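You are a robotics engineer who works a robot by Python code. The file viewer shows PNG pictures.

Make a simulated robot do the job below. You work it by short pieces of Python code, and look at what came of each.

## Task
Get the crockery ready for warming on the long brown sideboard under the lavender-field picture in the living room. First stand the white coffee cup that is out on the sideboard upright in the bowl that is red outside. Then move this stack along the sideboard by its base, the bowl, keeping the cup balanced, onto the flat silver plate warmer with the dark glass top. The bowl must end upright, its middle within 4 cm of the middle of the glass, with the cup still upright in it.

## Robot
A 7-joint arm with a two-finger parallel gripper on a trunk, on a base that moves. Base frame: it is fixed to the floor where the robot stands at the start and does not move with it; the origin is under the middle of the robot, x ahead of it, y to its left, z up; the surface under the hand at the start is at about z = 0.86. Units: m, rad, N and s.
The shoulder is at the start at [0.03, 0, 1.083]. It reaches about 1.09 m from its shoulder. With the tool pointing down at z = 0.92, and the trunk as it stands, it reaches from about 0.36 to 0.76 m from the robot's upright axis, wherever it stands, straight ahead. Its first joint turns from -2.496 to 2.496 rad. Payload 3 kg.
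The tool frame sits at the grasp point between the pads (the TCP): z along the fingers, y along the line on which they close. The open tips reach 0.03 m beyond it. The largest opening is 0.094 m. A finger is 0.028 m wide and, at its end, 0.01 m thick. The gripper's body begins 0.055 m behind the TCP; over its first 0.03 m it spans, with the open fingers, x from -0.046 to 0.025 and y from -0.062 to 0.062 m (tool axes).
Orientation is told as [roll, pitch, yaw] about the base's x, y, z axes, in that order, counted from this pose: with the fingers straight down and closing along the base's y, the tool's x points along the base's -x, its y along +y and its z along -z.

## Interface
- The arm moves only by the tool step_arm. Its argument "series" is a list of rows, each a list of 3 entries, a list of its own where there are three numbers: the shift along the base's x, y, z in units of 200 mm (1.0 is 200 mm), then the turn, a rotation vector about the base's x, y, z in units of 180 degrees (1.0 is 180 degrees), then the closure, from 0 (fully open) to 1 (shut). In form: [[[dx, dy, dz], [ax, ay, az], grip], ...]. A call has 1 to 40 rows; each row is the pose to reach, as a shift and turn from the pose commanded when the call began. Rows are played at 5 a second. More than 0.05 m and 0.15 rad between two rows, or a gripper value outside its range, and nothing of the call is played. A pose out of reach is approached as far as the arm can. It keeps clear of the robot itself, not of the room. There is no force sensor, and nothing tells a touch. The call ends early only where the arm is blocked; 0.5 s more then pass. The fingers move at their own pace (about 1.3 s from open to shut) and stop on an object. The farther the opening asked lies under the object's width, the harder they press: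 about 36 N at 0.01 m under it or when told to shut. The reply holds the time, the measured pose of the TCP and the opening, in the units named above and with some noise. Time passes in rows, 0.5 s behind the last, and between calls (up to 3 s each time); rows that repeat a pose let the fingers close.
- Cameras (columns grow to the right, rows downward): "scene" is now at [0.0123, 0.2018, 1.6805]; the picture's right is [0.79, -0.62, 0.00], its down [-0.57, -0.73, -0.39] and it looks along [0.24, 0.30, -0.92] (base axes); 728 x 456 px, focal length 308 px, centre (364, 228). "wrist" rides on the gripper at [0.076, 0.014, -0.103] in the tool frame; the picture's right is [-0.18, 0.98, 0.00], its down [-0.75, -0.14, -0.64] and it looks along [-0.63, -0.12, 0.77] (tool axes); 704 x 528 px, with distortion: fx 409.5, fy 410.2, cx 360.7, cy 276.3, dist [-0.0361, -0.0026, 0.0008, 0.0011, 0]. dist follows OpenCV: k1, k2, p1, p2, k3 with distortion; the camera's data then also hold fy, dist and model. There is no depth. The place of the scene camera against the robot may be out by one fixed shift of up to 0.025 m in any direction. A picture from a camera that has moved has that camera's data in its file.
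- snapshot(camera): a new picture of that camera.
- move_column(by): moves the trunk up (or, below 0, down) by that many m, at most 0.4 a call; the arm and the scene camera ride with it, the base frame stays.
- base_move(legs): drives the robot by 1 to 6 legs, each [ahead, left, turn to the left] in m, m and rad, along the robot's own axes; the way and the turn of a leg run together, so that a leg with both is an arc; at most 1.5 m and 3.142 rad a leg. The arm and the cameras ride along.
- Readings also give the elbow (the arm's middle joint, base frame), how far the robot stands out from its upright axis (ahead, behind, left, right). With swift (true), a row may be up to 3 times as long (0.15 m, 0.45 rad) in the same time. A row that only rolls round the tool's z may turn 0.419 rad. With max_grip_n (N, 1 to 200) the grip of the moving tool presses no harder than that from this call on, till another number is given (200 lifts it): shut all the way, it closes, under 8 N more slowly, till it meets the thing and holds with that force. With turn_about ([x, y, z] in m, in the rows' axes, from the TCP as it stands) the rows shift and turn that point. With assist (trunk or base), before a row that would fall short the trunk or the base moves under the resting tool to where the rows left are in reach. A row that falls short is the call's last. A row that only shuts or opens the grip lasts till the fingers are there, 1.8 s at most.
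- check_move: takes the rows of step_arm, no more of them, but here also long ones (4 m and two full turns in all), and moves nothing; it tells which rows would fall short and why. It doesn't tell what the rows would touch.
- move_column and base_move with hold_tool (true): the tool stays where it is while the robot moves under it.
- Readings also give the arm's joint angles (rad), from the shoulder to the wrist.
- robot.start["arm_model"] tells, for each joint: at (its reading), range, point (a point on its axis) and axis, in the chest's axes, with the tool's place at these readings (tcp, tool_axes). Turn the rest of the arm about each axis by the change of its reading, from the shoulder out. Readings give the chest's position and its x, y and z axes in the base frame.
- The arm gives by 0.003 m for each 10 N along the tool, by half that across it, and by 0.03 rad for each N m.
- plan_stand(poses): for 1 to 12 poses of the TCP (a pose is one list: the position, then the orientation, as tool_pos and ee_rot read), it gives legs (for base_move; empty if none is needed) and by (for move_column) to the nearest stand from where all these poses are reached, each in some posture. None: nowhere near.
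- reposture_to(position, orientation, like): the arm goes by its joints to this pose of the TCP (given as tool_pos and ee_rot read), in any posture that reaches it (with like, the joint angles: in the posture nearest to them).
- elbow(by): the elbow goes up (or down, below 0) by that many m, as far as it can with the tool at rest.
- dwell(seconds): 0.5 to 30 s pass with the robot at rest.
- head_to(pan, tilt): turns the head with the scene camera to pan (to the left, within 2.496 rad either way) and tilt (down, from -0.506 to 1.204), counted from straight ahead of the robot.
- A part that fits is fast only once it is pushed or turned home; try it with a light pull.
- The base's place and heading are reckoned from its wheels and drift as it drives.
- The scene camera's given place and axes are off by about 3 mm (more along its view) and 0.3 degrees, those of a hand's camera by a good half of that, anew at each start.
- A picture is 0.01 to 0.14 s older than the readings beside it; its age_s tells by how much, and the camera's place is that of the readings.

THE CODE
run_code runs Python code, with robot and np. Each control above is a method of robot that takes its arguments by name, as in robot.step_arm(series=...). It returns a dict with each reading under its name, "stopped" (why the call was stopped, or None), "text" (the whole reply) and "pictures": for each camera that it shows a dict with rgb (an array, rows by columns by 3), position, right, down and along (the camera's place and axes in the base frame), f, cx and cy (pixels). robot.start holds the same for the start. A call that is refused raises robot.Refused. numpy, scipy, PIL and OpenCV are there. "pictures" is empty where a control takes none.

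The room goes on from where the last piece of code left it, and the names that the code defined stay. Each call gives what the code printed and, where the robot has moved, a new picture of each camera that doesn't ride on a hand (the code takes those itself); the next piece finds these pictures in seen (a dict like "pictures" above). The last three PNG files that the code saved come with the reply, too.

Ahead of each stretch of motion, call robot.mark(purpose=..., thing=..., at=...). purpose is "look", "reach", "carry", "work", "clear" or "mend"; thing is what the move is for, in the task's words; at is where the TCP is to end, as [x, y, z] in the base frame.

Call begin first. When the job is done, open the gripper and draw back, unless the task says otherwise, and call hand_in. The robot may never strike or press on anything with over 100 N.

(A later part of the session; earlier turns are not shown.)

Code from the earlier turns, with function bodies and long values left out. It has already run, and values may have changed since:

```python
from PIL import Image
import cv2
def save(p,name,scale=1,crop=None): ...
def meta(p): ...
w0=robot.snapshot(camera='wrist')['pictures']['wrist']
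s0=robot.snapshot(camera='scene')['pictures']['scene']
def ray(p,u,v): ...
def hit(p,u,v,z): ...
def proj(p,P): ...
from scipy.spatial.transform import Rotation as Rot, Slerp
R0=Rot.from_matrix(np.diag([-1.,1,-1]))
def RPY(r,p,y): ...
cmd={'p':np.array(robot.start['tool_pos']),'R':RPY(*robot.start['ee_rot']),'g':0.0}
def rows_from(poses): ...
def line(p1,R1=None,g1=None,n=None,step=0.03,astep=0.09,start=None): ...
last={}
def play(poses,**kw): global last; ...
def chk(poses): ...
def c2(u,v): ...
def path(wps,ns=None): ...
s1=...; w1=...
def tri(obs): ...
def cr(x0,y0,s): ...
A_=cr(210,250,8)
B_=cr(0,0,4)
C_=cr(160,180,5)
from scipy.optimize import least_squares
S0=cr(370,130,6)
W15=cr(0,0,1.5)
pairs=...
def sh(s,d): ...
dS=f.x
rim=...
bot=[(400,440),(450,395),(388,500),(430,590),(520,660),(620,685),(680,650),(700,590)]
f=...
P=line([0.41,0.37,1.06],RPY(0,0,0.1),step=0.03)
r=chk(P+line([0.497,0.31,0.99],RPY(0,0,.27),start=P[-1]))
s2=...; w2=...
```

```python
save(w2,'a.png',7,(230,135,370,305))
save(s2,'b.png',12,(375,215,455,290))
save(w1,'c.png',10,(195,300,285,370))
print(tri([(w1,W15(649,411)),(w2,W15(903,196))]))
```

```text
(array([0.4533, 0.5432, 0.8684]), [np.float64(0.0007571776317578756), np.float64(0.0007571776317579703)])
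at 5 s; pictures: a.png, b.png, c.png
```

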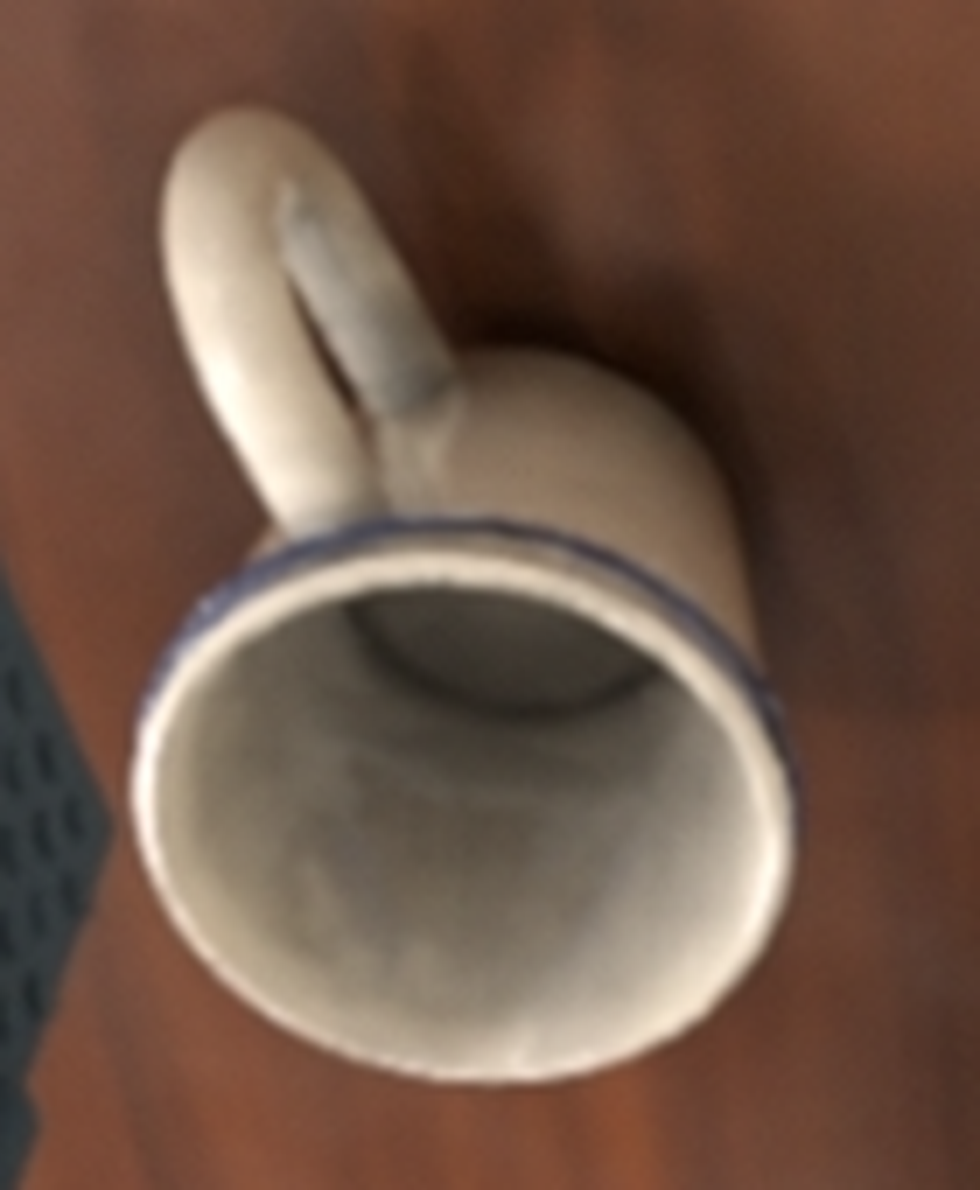

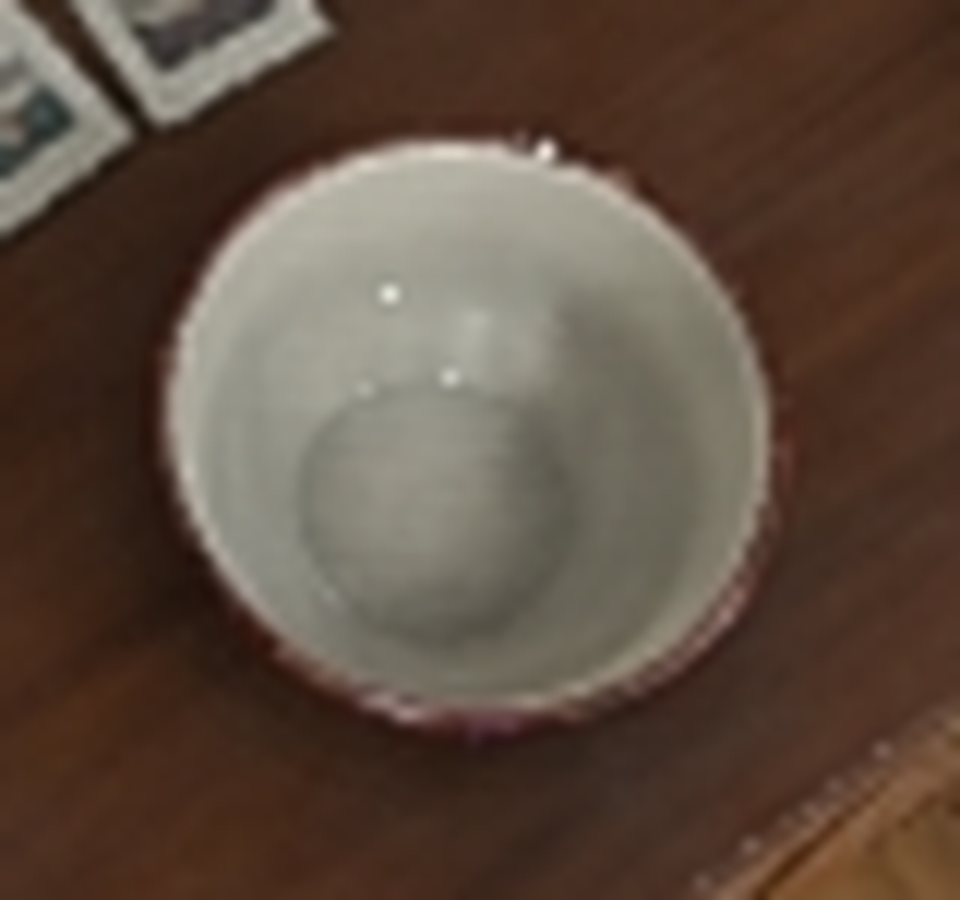

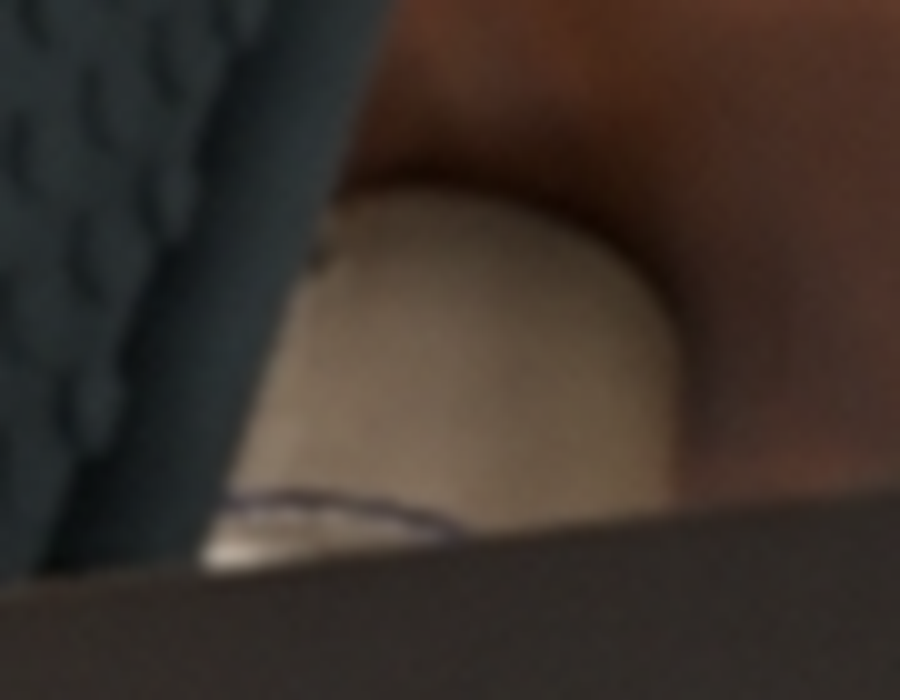

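```python
A2=cr(230,135,7);B2=cr(375,215,12);C1=cr(195,300,10)
def circ(p,pts,z):
    Q=np.array([hit(p,*q,z)[:2] for q in pts])
    f=least_squares(lambda c:np.linalg.norm(Q-c[:2],axis=1)-c[2],[*Q.mean(0),.04]);return f.x,np.std(f.fun)
crim_in=[A2(*q) for q in [(157,790),(185,700),(260,625),(350,590),(440,582),(550,600),(650,660),(730,750),(765,850)]]
crim_out=[A2(*q) for q in [(133,790),(160,890),(250,995),(360,1058),(490,1083),(620,1060),(720,995),(780,900),(793,830),(760,735),(690,650),(570,575),(440,548),(320,565),(220,620),(155,700)]]
cbase=[A2(*q) for q in [(470,347),(530,343),(600,362),(670,407),(720,470)]]
cbase1=[C1(*q) for q in [(360,195),(430,186),(520,200),(600,238),(655,290),(680,340)]]
cin=[A2(*q) for q in [(355,610),(390,668),(450,705),(520,718),(590,706),(655,672)]]
for z in [.92,.93,.935,.94,.945,.95]:
    c,e=circ(w2,crim_out,z);print(z,c,e,circ(w2,crim_in,z)[0], 'scene',hit(sh(s0,dS),*S0(671,425),z)[:2], 'w1 rimedge',[round(np.linalg.norm(hit(w1,*C1(*q),z-.003)[:2]-c[:2]),4) for q in [(240,497),(330,497),(450,530)]])
for z in [.865,.87,.875]:
    print('base',z,circ(w2,cbase,z),circ(w1,cbase1,z),circ(w2,cin,z))
br=[B2(*q) for q in [(160,420),(190,285),(290,175),(440,130),(600,165),(720,270),(785,440),(750,600),(640,700),(490,738),(330,690),(210,570)]]
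bb=[B2(*q) for q in [(302,500),(340,415),(440,385),(540,420),(575,510),(530,605),(440,640),(340,600)]]
for z in [.93,.935,.94]: print('bowl',z,circ(sh(s2,dS),br,z),circ(w1,[B_(*q) for q in rim],z))
for z in [.868,.872,.876]: print('bowlbot',z,circ(sh(s2,dS),bb,z),circ(w1,[B_(*q) for q in bot],z))
```

```text
0.92 [0.5103 0.3103 0.035 ] 0.00031181003625285536 [0.5112 0.3096 0.0324] scene [0.5084 0.3118] w1 rimedge [np.float64(0.0378), np.float64(0.0377), np.float64(0.0358)]
0.93 [0.503  0.3128 0.0336] 0.00029919636164716057 [0.5039 0.3122 0.0311] scene [0.5017 0.3103] w1 rimedge [np.float64(0.0418), np.float64(0.0425), np.float64(0.0414)]
0.935 [0.4994 0.3141 0.0329] 0.0002928895243443266 [0.5003 0.3135 0.0304] scene [0.4984 0.3095] w1 rimedge [np.float64(0.0439), np.float64(0.045), np.float64(0.0442)]
0.94 [0.4958 0.3154 0.0322] 0.00028658268704146974 [0.4967 0.3147 0.0298] scene [0.495  0.3088] w1 rimedge [np.float64(0.0461), np.float64(0.0476), np.float64(0.047)]
0.945 [0.4922 0.3167 0.0315] 0.00028027584973862654 [0.493  0.316  0.0291] scene [0.4917 0.308 ] w1 rimedge [np.float64(0.0485), np.float64(0.0502), np.float64(0.0498)]
0.95 [0.4886 0.3179 0.0308] 0.000273969012435773 [0.4894 0.3173 0.0285] scene [0.4883 0.3072] w1 rimedge [np.float64(0.0509), np.float64(0.0528), np.float64(0.0526)]
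base 0.865 (array([0.5065, 0.3117, 0.0259]), np.float64(0.00013489184880397878)) (array([0.5053, 0.3118, 0.0253]), np.float64(0.00011983826308935611)) (array([0.5117, 0.3099, 0.0212]), np.float64(0.0003448690823112591))
base 0.87 (array([0.5036, 0.3127, 0.0255]), np.float64(0.00013266001808252213)) (array([0.5003, 0.315 , 0.025 ]), np.float64(0.00011802692295801698)) (array([0.5087, 0.3109, 0.0209]), np.float64(0.00033916310808372125))
base 0.875 (array([0.5008, 0.3137, 0.025 ]), np.float64(0.000130428187361082)) (array([0.4953, 0.3181, 0.0246]), np.float64(0.00011621558282666699)) (array([0.5057, 0.3119, 0.0205]), np.float64(0.0003334571338562383))
bowl 0.93 (array([0.2596, 0.3156, 0.0681]), np.float64(0.0008597897881732008)) (array([0.261 , 0.3143, 0.0682]), np.float64(0.0004857958241859894))
bowl 0.935 (array([0.2578, 0.3147, 0.0676]), np.float64(0.0008541207689588839)) (array([0.2594, 0.3182, 0.0669]), np.float64(0.0004766574527754095))
bowl 0.94 (array([0.2561, 0.3139, 0.0672]), np.float64(0.0008484517497445343)) (array([0.2578, 0.3221, 0.0657]), np.float64(0.00046751908136483393))
bowlbot 0.868 (array([0.2608, 0.3152, 0.0315]), np.float64(0.0008681142554814149)) (array([0.2598, 0.3167, 0.0312]), np.float64(0.0006980471839279257))
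bowlbot 0.872 (array([0.2595, 0.3146, 0.0314]), np.float64(0.0008638812203674925)) (array([0.2587, 0.3192, 0.0309]), np.float64(0.0006895292195114829))
bowlbot 0.876 (array([0.2582, 0.314 , 0.0312]), np.float64(0.0008596481852535399)) (array([0.2577, 0.3217, 0.0305]), np.float64(0.0006810112550950261))
at 5 s; pictures: none, as the robot has not moved
```

```python
BC=np.array([0.2605,0.3152])
sil=[(330,265),(400,265),(450,272),(510,290),(560,315),(610,345),(660,385),(705,432),(740,480),(770,535),(790,590),(800,650),(800,700),(795,750)]
zs=np.arange(.863,.935,.005)
Rr=np.array([[np.linalg.norm(hit(w1,*B_(*q),z)[:2]-BC) for z in zs] for q in sil])
for z,r,i in zip(zs,Rr.min(0),Rr.argmin(0)): print(round(z,3),round(r,4),i)
CC=np.array([0.5075,0.3113])
for q in [(330,520),(420,405),(245,108),(230,240),(290,200)]:
    print(q,[(z,np.round(np.linalg.norm(hit(w2,*A2(*q),z)[:2]-CC),4).item(),round(np.degrees(np.arctan2(*(hit(w2,*A2(*q),z)[:2]-CC)[::-1])).item())) for z in [.875,.885,.895,.905,.915]])
for q in [(578,565),(625,490)]:
    print('scene',q,[(z,np.round(np.linalg.norm(hit(sh(s0,dS),*S0(*q),z)[:2]-CC),4).item(),round(np.degrees(np.arctan2(*(hit(sh(s0,dS),*S0(*q),z)[:2]-CC)[::-1])).item())) for z in [.875,.885,.895,.905,.915]])
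im=w1['rgb'][40:260,0:230].astype(float); im=(255*(im/255)**0.6).astype(np.uint8)
Image.fromarray(im).resize((230*5,220*5),Image.LANCZOS).save('a.png')
```

```text
0.863 0.0431 7
0.868 0.0458 7
0.873 0.0485 7
0.878 0.0512 7
0.883 0.0539 7
0.888 0.0566 7
0.893 0.0592 4
0.898 0.0608 0
0.903 0.0618 0
0.908 0.0629 0
0.913 0.0641 0
0.918 0.0655 0
0.923 0.0671 0
0.928 0.0688 0
0.933 0.0706 0
(330, 520) [(0.875, 0.0226, -120), (0.885, 0.0238, -135), (0.895, 0.0265, -148), (0.905, 0.0303, -158), (0.915, 0.0348, -166)]
(420, 405) [(0.875, 0.0258, -166), (0.885, 0.0304, -172), (0.895, 0.0353, -177), (0.905, 0.0405, 179), (0.915, 0.0458, 176)]
(245, 108) [(0.875, 0.0639, -164), (0.885, 0.067, -167), (0.895, 0.0703, -170), (0.905, 0.0737, -172), (0.915, 0.0773, -175)]
(230, 240) [(0.875, 0.0521, -154), (0.885, 0.055, -158), (0.895, 0.0582, -163), (0.905, 0.0617, -166), (0.915, 0.0654, -170)]
(290, 200) [(0.875, 0.053, -163), (0.885, 0.0564, -167), (0.895, 0.0601, -170), (0.905, 0.064, -173), (0.915, 0.068, -176)]
scene (578, 565) [(0.875, 0.0625, -163), (0.885, 0.0681, -164), (0.895, 0.0738, -164), (0.905, 0.0795, -164), (0.915, 0.0852, -165)]
scene (625, 490) [(0.875, 0.0135, -164), (0.885, 0.0198, -165), (0.895, 0.0261, -166), (0.905, 0.0324, -166), (0.915, 0.0387, -166)]
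at 5 s; pictures: a.png
```

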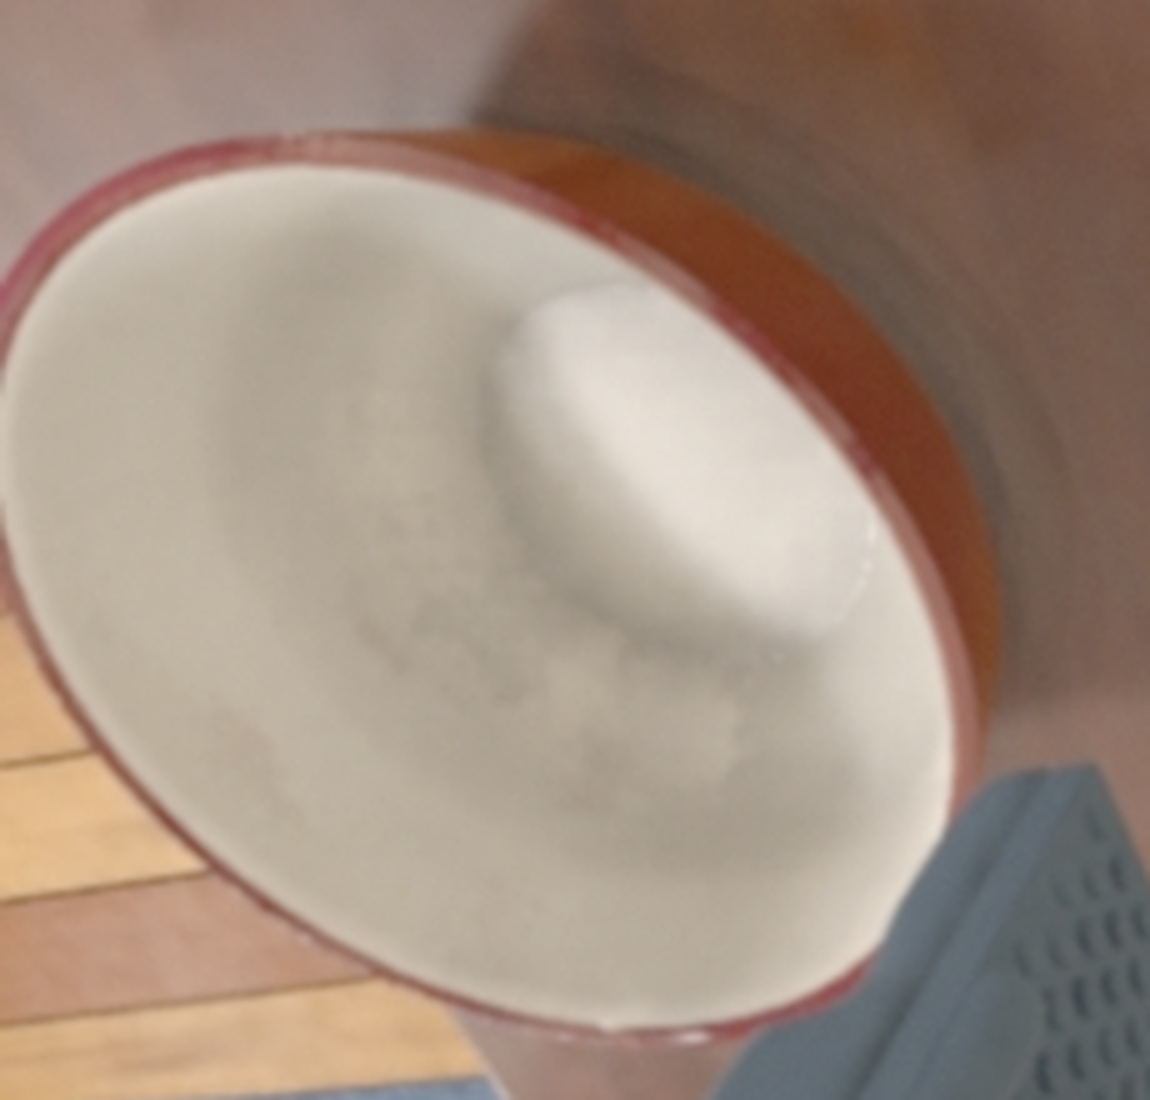

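```python
YC=0.245
ex=np.array([np.cos(YC),np.sin(YC),0]);ey=np.array([-np.sin(YC),np.cos(YC),0])
pa=np.array([*CC,0.995])-0.032*ex
P=line(pa,RPY(0,0,YC),step=0.025)
r=chk(P+line([*CC,0.93],start=P[-1]))
if 'every row' in r['text']:
    robot.mark(purpose='reach',thing='white coffee cup',at=[float(CC[0]),float(CC[1]),0.932])
    play(P)
    w3=robot.snapshot(camera='wrist')['pictures']['wrist']
    s3=robot.snapshot(camera='scene')['pictures']['scene']
    save(w3,'w3.png',2);save(s3,'s3.png',5,(370,100,560,290))
```

```text
every row is in reach
time_s: 6.7
tool_pos: [0.4748, 0.3024, 0.9969]
ee_rot: [-0.003, 0.001, 0.241]
grip_width: 0.0938
joint angles: [-0.618, 0.279, 0.023, 0.394, -0.049, 0.243, 0.377]
elbow: [0.3614, 0.2234, 1.4158]
joints allow a turn about the tool's z of: [2.793, -3.491]
trunk travel left (down, up): [-0.175, 0.215]
robot x, y, heading: [0.0045, 0.0032, -0.002]
stands out: [0.542, 0.278, 0.368, 0.25]
chest position: [0.0027, 0.0033, 1.1678]
chest axes: [[1.0, 0.0, -0.0024], [0.0, 1.0, -0.0026], [0.0024, 0.0026, 1.0]]
head pan, tilt: [0.908, 1.168]
at 7 s; pictures: scene, w3.png, s3.png
```

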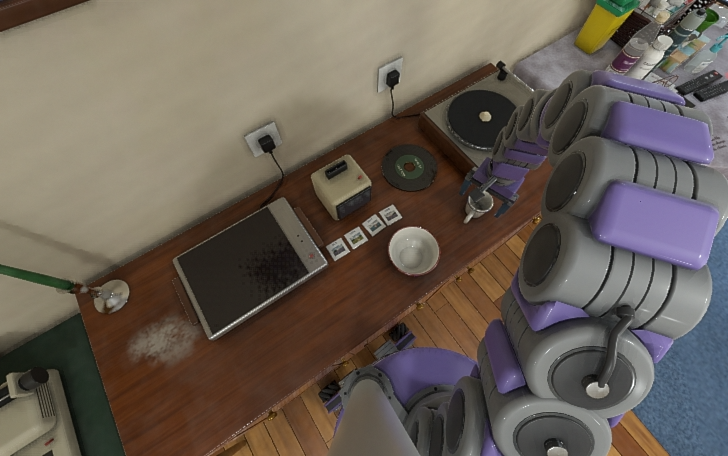

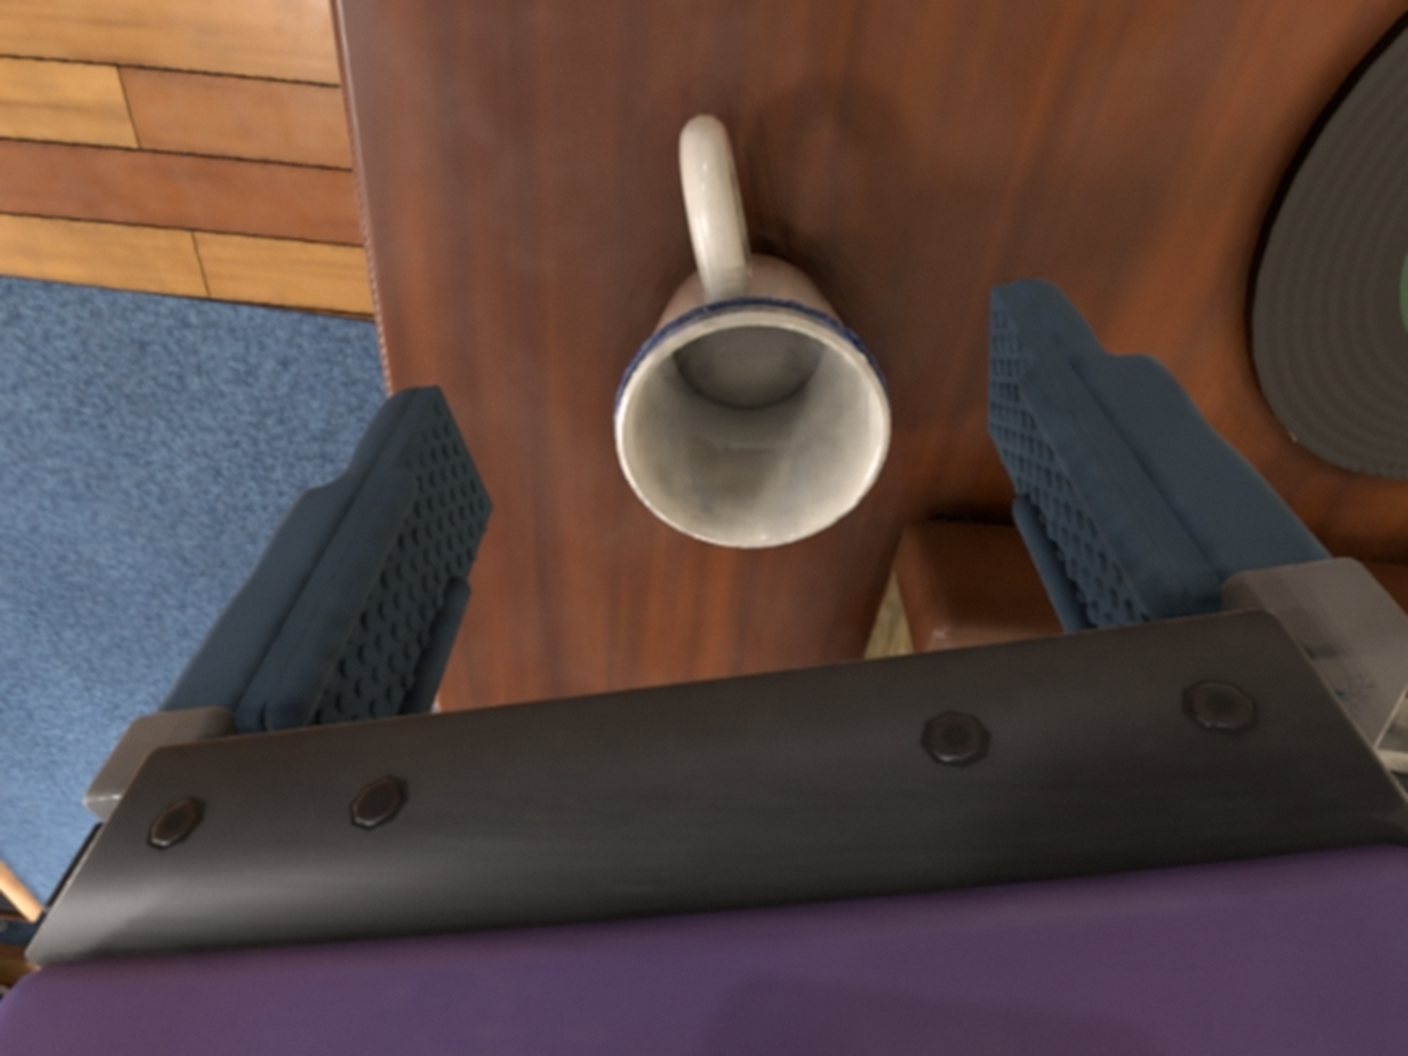

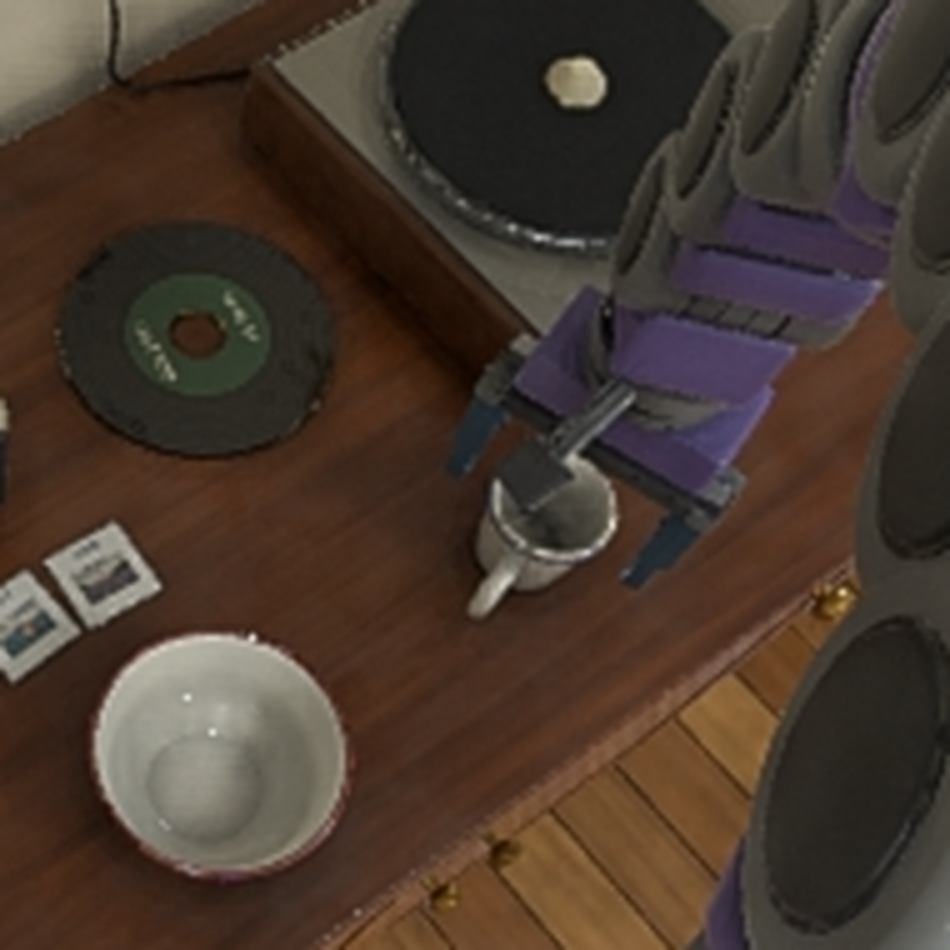

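```python
D2=cr(0,0,2)
c3=[D2(*q) for q in [(615,425),(628,480),(675,527),(750,548),(825,528),(875,478),(891,420),(870,362),(820,320),(755,307),(690,322),(640,365)]]
for z in [.915,.92,.925,.93]: print(z,circ(w3,c3,z),circ(w2,crim_out,z))
for q in [(703,115),(726,295)]:
    print(q,[(z,np.round(np.linalg.norm(hit(w3,*D2(*q),z)[:2]-CC),4).item(),round(np.degrees(np.arctan2(*(hit(w3,*D2(*q),z)[:2]-CC)[::-1])).item(),1)) for z in [.875,.885,.895,.905,.915]])
tp=np.array(last['tool_pos']);Rt=(RPY(*last['ee_rot'])*R0).as_matrix()
im=cv2.resize(w3['rgb'],None,fx=2,fy=2,interpolation=cv2.INTER_CUBIC).copy()
for sx in (-1,1):
  for sy in (-1,1):
    for zz in (0.03,0.0):
        uv=proj(w3,tp+Rt@np.array([sx*.014,sy*.047,zz]))[0];cv2.circle(im,(int(uv[0]*2+1),int(uv[1]*2+1)),4,(255,255,0),-1)
Image.fromarray(im).save('a.png')
print(hit(w3,*D2(925,520),.863))
import importlib; print([m for m in ['matplotlib','mujoco'] if importlib.util.find_spec(m)])
```

```text
0.915 (array([0.5126, 0.3131, 0.0364]), np.float64(0.0003253478126322583)) (array([0.5139, 0.309 , 0.0357]), np.float64(0.0003181168735557193))
0.92 (array([0.5095, 0.3128, 0.0354]), np.float64(0.0003165735997780965)) (array([0.5103, 0.3103, 0.035 ]), np.float64(0.00031181003625285536))
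0.925 (array([0.5064, 0.3124, 0.0344]), np.float64(0.00030779938692394014)) (array([0.5067, 0.3116, 0.0343]), np.float64(0.00030550319895000804))
0.93 (array([0.5033, 0.312 , 0.0335]), np.float64(0.0002990251740697827)) (array([0.503 , 0.3128, 0.0336]), np.float64(0.00029919636164716057))
(703, 115) [(0.875, 0.0658, -166.7), (0.885, 0.0678, -167.2), (0.895, 0.0697, -167.6), (0.905, 0.0717, -168.1), (0.915, 0.0737, -168.5)]
(726, 295) [(0.875, 0.0189, -159.5), (0.885, 0.0228, -162.5), (0.895, 0.0268, -164.6), (0.905, 0.0309, -166.2), (0.915, 0.0349, -167.4)]
[0.5751 0.3827 0.863 ]
['mujoco']
at 7 s; pictures: a.png
```

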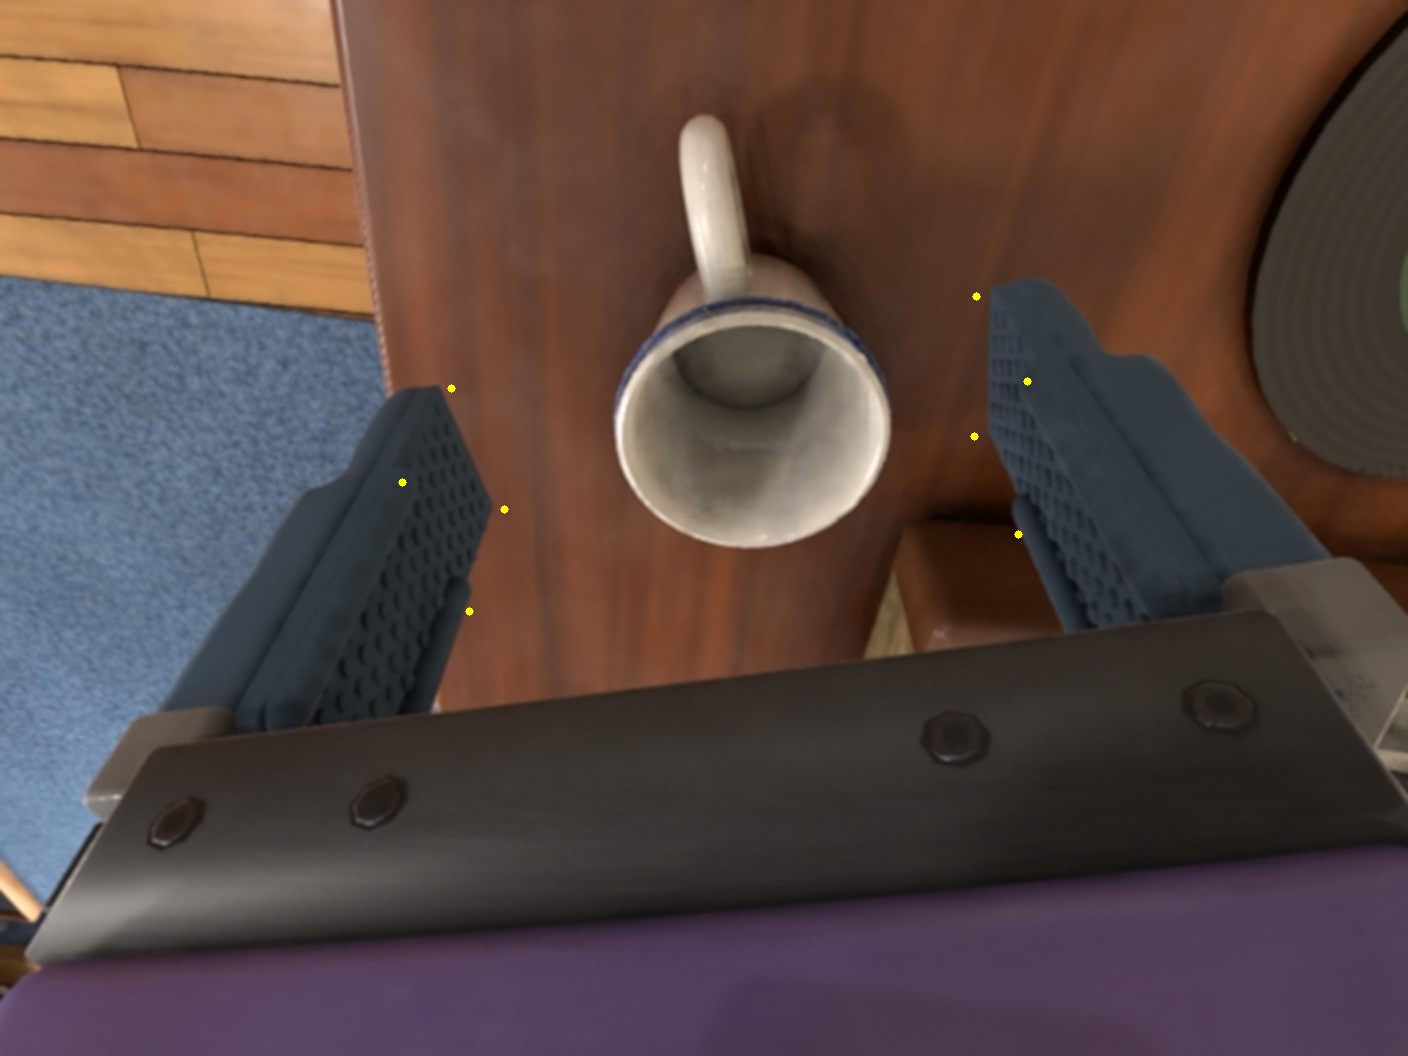

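```python
def toolhit(p,uv,xt,tp,Rt):
    o=Rt.T@(np.array(p['position'])-tp);d=Rt.T@ray(p,*uv);return o+d*(xt-o[0])/d[0]
for q in [(993,288),(1045,281),(1080,320),(1105,352),(1150,357),(1190,400),(1235,455),(1330,555),(440,388),(395,393),(345,470),(305,492),(250,575),(160,710)]:
    print(q,toolhit(w3,D2(*q),.013,tp,Rt))
from scipy.optimize import minimize
# own model from the measurements; bowl frame, floor z=0
def make(cone_top=(0.055,0.027),reach=0.068,rb=0.0245):
    prof=np.array([[0,0],[0.031,0],cone_top,[0.0635,0.063]])
    a=np.linspace(0,2*np.pi,48,endpoint=False)
    base=np.c_[rb*np.cos(a),rb*np.sin(a),0*a]
    t=np.linspace(-1.5,1.0,26)
    hd=np.c_[-(0.036+(reach-0.036)*np.cos(t)),0*t,0.032+0.023*np.sin(t)]
    pts=np.r_[base,hd]
    def gap(x):
        Q=Rot.from_rotvec([x[3],x[4],0]).apply(pts)+x[:3]
        r=np.hypot(Q[:,0],Q[:,1]);g=[]
        for (r0,z0),(r1,z1) in zip(prof[:-1],prof[1:]):
            n=np.array([-(z1-z0),r1-r0]);n/=np.linalg.norm(n);g.append((r-r0)*n[0]+(Q[:,2]-z0)*n[1])
        return np.concatenate(g)*1000
    return gap
com=np.array([-0.004,0,0.028])
for ct in [(0.055,0.027),(0.056,0.025),(0.053,0.028)]:
    gap=make(ct)
    print(ct)
    for th in [-10,-5,0,3,6,9,12,15]:
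        row=[]
        for ph in [0,5,10]:
            f=minimize(lambda y:(Rot.from_rotvec(np.radians([ph,th,0])).apply(com)[2]*1000+y[2]),[10,0,20],constraints={'type':'ineq','fun':lambda y:gap(np.r_[y/1000,np.radians([ph,th])])},method='SLSQP')
            row.append((round(f.fun,1).item() if hasattr(f.fun,'item') else round(f.fun,1),np.round(f.x,1).tolist()))
        print('  pitch',th,row)
```

```text
(993, 288) [0.013  0.051  0.0345]
(1045, 281) [0.013  0.0596 0.0338]
(1080, 320) [0.013  0.0602 0.0176]
(1105, 352) [0.013  0.0601 0.0065]
(1150, 357) [0.013  0.0652 0.0032]
(1190, 400) [ 0.013   0.0654 -0.0092]
(1235, 455) [ 0.013   0.0651 -0.0223]
(1330, 555) [ 0.013   0.0659 -0.0409]
(440, 388) [ 0.013  -0.0506  0.0331]
(395, 393) [ 0.013  -0.0601  0.0345]
(345, 470) [ 0.013  -0.0605  0.0086]
(305, 492) [ 0.013  -0.0657  0.0037]
(250, 575) [ 0.013  -0.0658 -0.0166]
(160, 710) [ 0.013  -0.0661 -0.0411]
(0.055, 0.027)
  pitch -10 [(36.3, [19.0, 0.0, 9.4]), (36.3, [19.0, 2.5, 9.5]), (36.3, [19.0, 4.9, 9.8])]
  pitch -5 [(34.6, [14.8, 0.0, 7.1]), (34.6, [14.8, 2.5, 7.2]), (34.5, [14.7, 4.1, 7.4])]
  pitch 0 [(33.1, [11.1, 0.0, 5.1]), (33.1, [11.1, 2.0, 5.2]), (33.0, [11.1, 3.8, 5.5])]
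  pitch 3 [(32.2, [9.0, 0.0, 4.0]), (32.1, [9.0, 1.8, 4.1]), (32.2, [9.0, 2.3, 4.4])]
  pitch 6 [(31.0, [6.8, 0.0, 2.7]), (31.5, [7.2, 0.3, 3.3]), (32.8, [8.3, 0.5, 5.0])]
  pitch 9 [(32.1, [6.8, 0.0, 3.8]), (32.6, [7.2, 0.3, 4.4]), (33.5, [8.0, 0.4, 5.7])]
  pitch 12 [(33.3, [7.0, 0.0, 5.1]), (33.6, [7.3, 0.2, 5.5]), (34.4, [8.0, 0.3, 6.6])]
  pitch 15 [(34.4, [7.3, 0.0, 6.3]), (34.6, [7.6, 0.2, 6.7]), (35.2, [8.2, 0.3, 7.6])]
(0.056, 0.025)
  pitch -10 [(34.4, [18.7, 0.0, 7.5]), (34.4, [18.6, 2.4, 7.7]), (34.4, [18.5, 4.8, 8.0])]
  pitch -5 [(32.9, [14.0, 0.0, 5.3]), (32.8, [14.0, 2.6, 5.4]), (32.8, [14.0, 4.9, 5.7])]
  pitch 0 [(31.7, [10.2, 0.0, 3.7]), (31.7, [10.2, 2.3, 3.8]), (31.8, [10.2, 2.2, 4.3])]
  pitch 3 [(31.0, [8.1, 0.0, 2.9]), (31.0, [8.1, 2.1, 2.9]), (32.2, [8.9, 0.3, 4.4])]
  pitch 6 [(30.8, [6.6, 0.0, 2.6]), (31.5, [7.3, 0.4, 3.3]), (32.8, [8.4, 0.5, 5.0])]
  pitch 9 [(32.1, [6.8, 0.0, 3.8]), (32.6, [7.2, 0.2, 4.4]), (33.5, [8.1, 0.4, 5.7])]
  pitch 12 [(33.3, [7.0, 0.0, 5.1]), (33.6, [7.3, 0.2, 5.5]), (34.4, [8.1, 0.3, 6.6])]
  pitch 15 [(34.4, [7.3, 0.0, 6.3]), (34.6, [7.6, 0.2, 6.7]), (35.2, [8.2, 0.3, 7.6])]
(0.053, 0.028)
  pitch -10 [(38.6, [19.4, 0.0, 11.7]), (38.6, [19.4, 2.5, 11.8]), (38.5, [19.3, 4.3, 12.0])]
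  pitch -5 [(36.9, [15.6, 0.0, 9.4]), (36.9, [15.7, 2.1, 9.5]), (36.9, [15.7, 3.9, 9.8])]
  pitch 0 [(35.4, [12.3, 0.0, 7.4]), (35.4, [12.3, 1.7, 7.5]), (35.3, [12.3, 3.8, 7.7])]
  pitch 3 [(34.1, [10.2, 0.0, 5.9]), (34.1, [10.2, 1.5, 6.0]), (34.0, [10.2, 3.7, 6.3])]
  pitch 6 [(32.6, [8.1, 0.0, 4.4]), (32.6, [8.1, 1.3, 4.4]), (32.8, [8.2, 0.8, 5.0])]
  pitch 9 [(32.1, [6.8, 0.0, 3.8]), (32.6, [7.1, 0.3, 4.4]), (33.5, [7.9, 0.4, 5.7])]
  pitch 12 [(33.3, [7.0, 0.0, 5.1]), (33.6, [7.3, 0.2, 5.5]), (34.4, [8.0, 0.4, 6.6])]
  pitch 15 [(34.4, [7.3, 0.0, 6.3]), (34.6, [7.5, 0.2, 6.7]), (35.2, [8.1, 0.3, 7.6])]
at 7 s; pictures: none, as the robot has not moved
```

```python
def sync(n=5):
    rs=[robot.snapshot(camera='wrist') for _ in range(n)]
    if 'tool_pos' not in rs[0]: rs=[last]
    p=np.mean([r['tool_pos'] for r in rs],0);e=np.mean([r['ee_rot'] for r in rs],0)
    print('sync',p,e,'cmd was',cmd['p'],cmd['R'].as_euler('xyz'),len(rs))
    cmd['p']=p;cmd['R']=RPY(*e)
sync(4)
CC=np.array([0.506,0.312]);YC=0.23
P=line([*CC,0.936],RPY(0,0,YC),g1=0.06,n=6)
P+=[(P[-1][0],P[-1][1],0.06)]
P+=[(P[-1][0],P[-1][1],1.0)]
robot.mark(purpose='reach',thing='white coffee cup',at=[0.506,0.312,0.936])
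play(P,max_grip_n=15)
w4=robot.snapshot(camera='wrist')['pictures']['wrist']
save(w4,'w4.png',2)
```

```text
sync [0.4748 0.3024 0.9969] [-0.003  0.001  0.241] cmd was [0.4765 0.3035 0.995 ] [0.    0.    0.245] 1
time_s: 9.7
tool_pos: [0.508, 0.3136, 0.9373]
ee_rot: [0.007, 0.0, 0.232]
grip_width: 0.0658
joint angles: [-0.609, 0.342, 0.035, 0.353, -0.045, 0.234, 0.353]
elbow: [0.3982, 0.2351, 1.3558]
joints allow a turn about the tool's z of: [2.618, -3.316]
trunk travel left (down, up): [-0.175, 0.215]
robot x, y, heading: [0.0044, 0.0032, -0.002]
stands out: [0.573, 0.278, 0.376, 0.25]
chest position: [0.0027, 0.0035, 1.1678]
chest axes: [[1.0, 0.0, -0.0024], [0.0, 1.0, -0.0028], [0.0024, 0.0028, 1.0]]
head pan, tilt: [0.908, 1.168]
at 10 s; pictures: scene, w4.png
```

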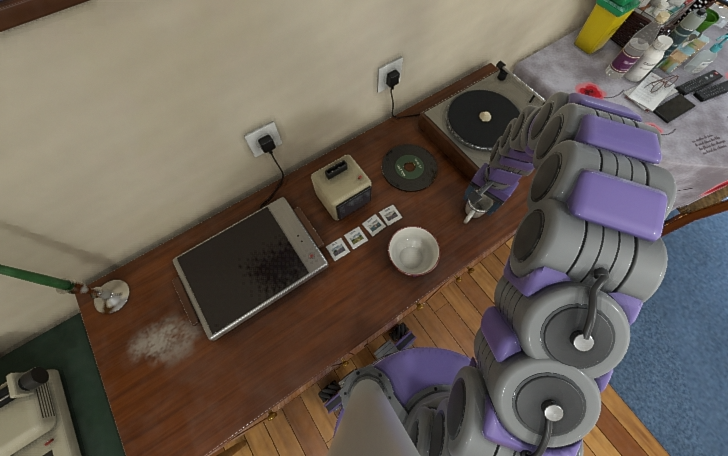

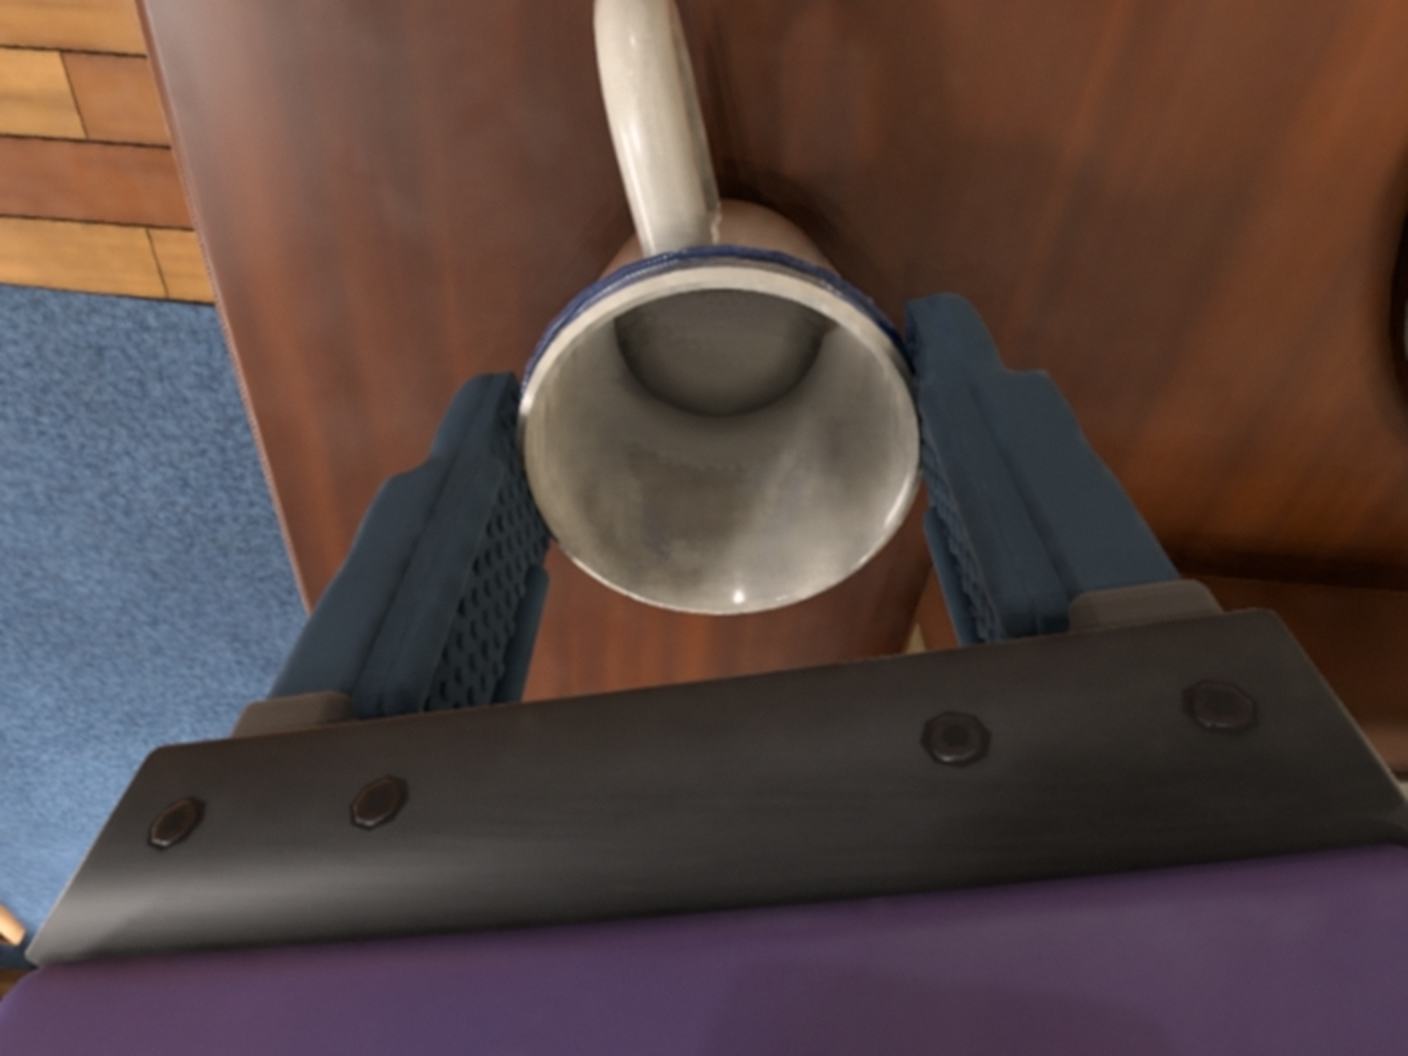

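```python
c4=[D2(*q) for q in [(519,430),(545,525),(620,590),(725,615),(830,585),(900,515),(921,430),(890,345),(820,287),(720,265),(620,283),(550,345)]]
for z in [.92,.925,.93]: print(z,circ(w4,c4,z))
gl=[C_(*q) for q in [(88,393),(540,136),(745,460),(268,770)]]
# glass height from wrist w0 + corrected scene
for a,c in [((192,243),(745,460)),((597,188),(540,136)),((351,267),(711,305)),((385,263),(693,278))]:
    print('glass',tri([(w0,W15(*a)),(sh(s1,dS),C_(*c))]))
for z in [.895,.90]:
    G=np.array([hit(sh(s1,dS),*q,z) for q in gl]);print(G,G.mean(0))
print('wall',hit(sh(s1,dS),*C_(300,165),.863),hit(w0,*W15(755,100),.863))
ex=np.array([np.cos(YC),np.sin(YC),0]);ey=np.array([-np.sin(YC),np.cos(YC),0])
B3=np.array([*BC,0])
up=np.array([0,0,1.])
base=[([0.50,0.312,1.0],),([0.42,0.314,1.025],),(B3+.012*ex+1.025*up,),(B3+.012*ex+0.945*up,),(B3+.012*ex+0.99*up,)]
chk(path(base))
RA=Rot.from_rotvec(-0.2*ex)*RPY(0,0,YC)
print('tool z',(RA*R0).as_matrix()[:,2])
chk(path(base+[(B3+.07*ey+.97*up,RA),(B3+.062*ey+.915*up,),(B3+.062*ey+.98*up,),([0.1,0.5,.98],),([-0.125,0.61,.98],),([-0.125,0.61,.95],)]))
```

```text
0.92 (array([0.5105, 0.3128, 0.0355]), np.float64(0.0004631854998873999))
0.925 (array([0.5072, 0.3127, 0.034 ]), np.float64(0.0004438538847001017))
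0.93 (array([0.5038, 0.3125, 0.0325]), np.float64(0.00042452226951282947))
glass (array([0.0122, 0.444 , 0.9072]), [np.float64(0.0005665444209927164), np.float64(0.0005665444209927236)])
glass (array([0.0271, 0.6753, 0.9022]), [np.float64(0.0013703613551725971), np.float64(0.0013703613551725956)])
glass (array([0.0458, 0.5277, 0.9047]), [np.float64(0.0003378900722739244), np.float64(0.00033789007227406887)])
glass (array([0.0473, 0.5477, 0.9034]), [np.float64(0.0008281236367342851), np.float64(0.0008281236367341939)])
[[-0.2446  0.6951  0.895 ]
 [ 0.0262  0.6789  0.895 ]
 [ 0.0119  0.4478  0.895 ]
 [-0.258   0.4624  0.895 ]] [-0.1161  0.571   0.895 ]
[[-0.2431  0.6919  0.9   ]
 [ 0.026   0.6758  0.9   ]
 [ 0.0118  0.4462  0.9   ]
 [-0.2564  0.4607  0.9   ]] [-0.1154  0.5686  0.9   ]
wall [-0.0947  0.7695  0.863 ] [0.0096 0.7702 0.863 ]
every row is in reach
tool z [ 0.0453 -0.1934 -0.9801]
every row is in reach
at 10 s; pictures: scene
```

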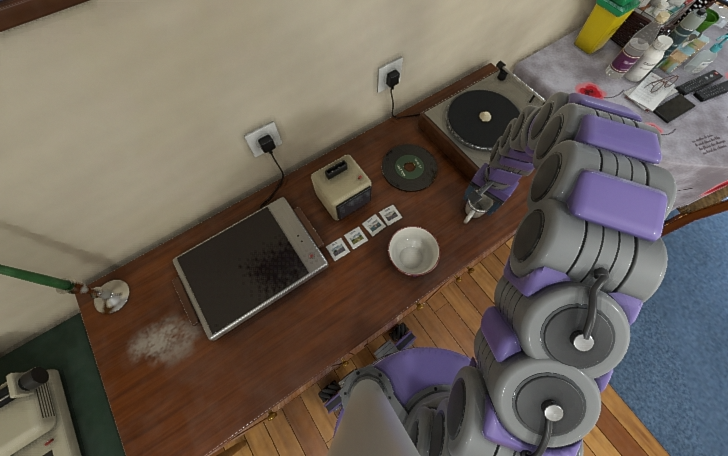

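```python
from scipy.interpolate import PchipInterpolator
def curve(wps,R1=None,g1=None,step=0.025,rs=(0,1),ease=0.8,n=None):
    W=np.array([cmd['p']]+[np.array(w,float) for w in wps])
    d=np.r_[0,np.cumsum(np.linalg.norm(np.diff(W,axis=0),axis=1))]
    sp=PchipInterpolator(d/d[-1],W)
    R1=cmd['R'] if R1 is None else R1; g1=cmd['g'] if g1 is None else g1
    rv=(R1*cmd['R'].inv()).as_rotvec()
    n=n or int(np.ceil(d[-1]/step));o=[]
    for i in range(1,n+1):
        t=i/n;s=(1-ease)*t+ease*(3*t*t-2*t**3)
        q=np.clip((s-rs[0])/(rs[1]-rs[0]),0,1);q=3*q*q-2*q**3
        o.append((sp(s),Rot.from_rotvec(rv*q)*cmd['R'],cmd['g']+(g1-cmd['g'])*q))
    return o
hov=B3+0.012*ex+1.022*up
P=curve([[0.502,0.312,0.975],[0.47,0.313,1.012],[0.41,0.315,1.025],hov],step=0.02)
r=chk(P)
if 'every row' in r['text']:
    robot.mark(purpose='carry',thing='white coffee cup',at=[float(v) for v in B3+0.012*ex+0.945*up])
    play(P)
    w5=robot.snapshot(camera='wrist')['pictures']['wrist']
    s5=robot.snapshot(camera='scene')['pictures']['scene']
    r5=last
    save(w5,'w5.png',2);save(s5,'s5.png',5,(330,130,520,320))
```

```text
every row is in reach
time_s: 13.2
tool_pos: [0.2747, 0.3183, 1.0228]
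ee_rot: [0.007, -0.001, 0.231]
grip_width: 0.0224
joint angles: [-0.902, 0.168, -0.017, 0.557, 0.091, 0.136, 0.606]
elbow: [0.2205, 0.2532, 1.4704]
joints allow a turn about the tool's z of: [2.443, -4.538]
trunk travel left (down, up): [-0.175, 0.215]
robot x, y, heading: [0.0044, 0.0032, -0.002]
stands out: [0.34, 0.278, 0.381, 0.25]
chest position: [0.0023, 0.0026, 1.168]
chest axes: [[1.0, 0.0, -0.0015], [0.0, 1.0, -0.0027], [0.0015, 0.0027, 1.0]]
head pan, tilt: [0.908, 1.168]
at 13 s; pictures: scene, w5.png, s5.png
```

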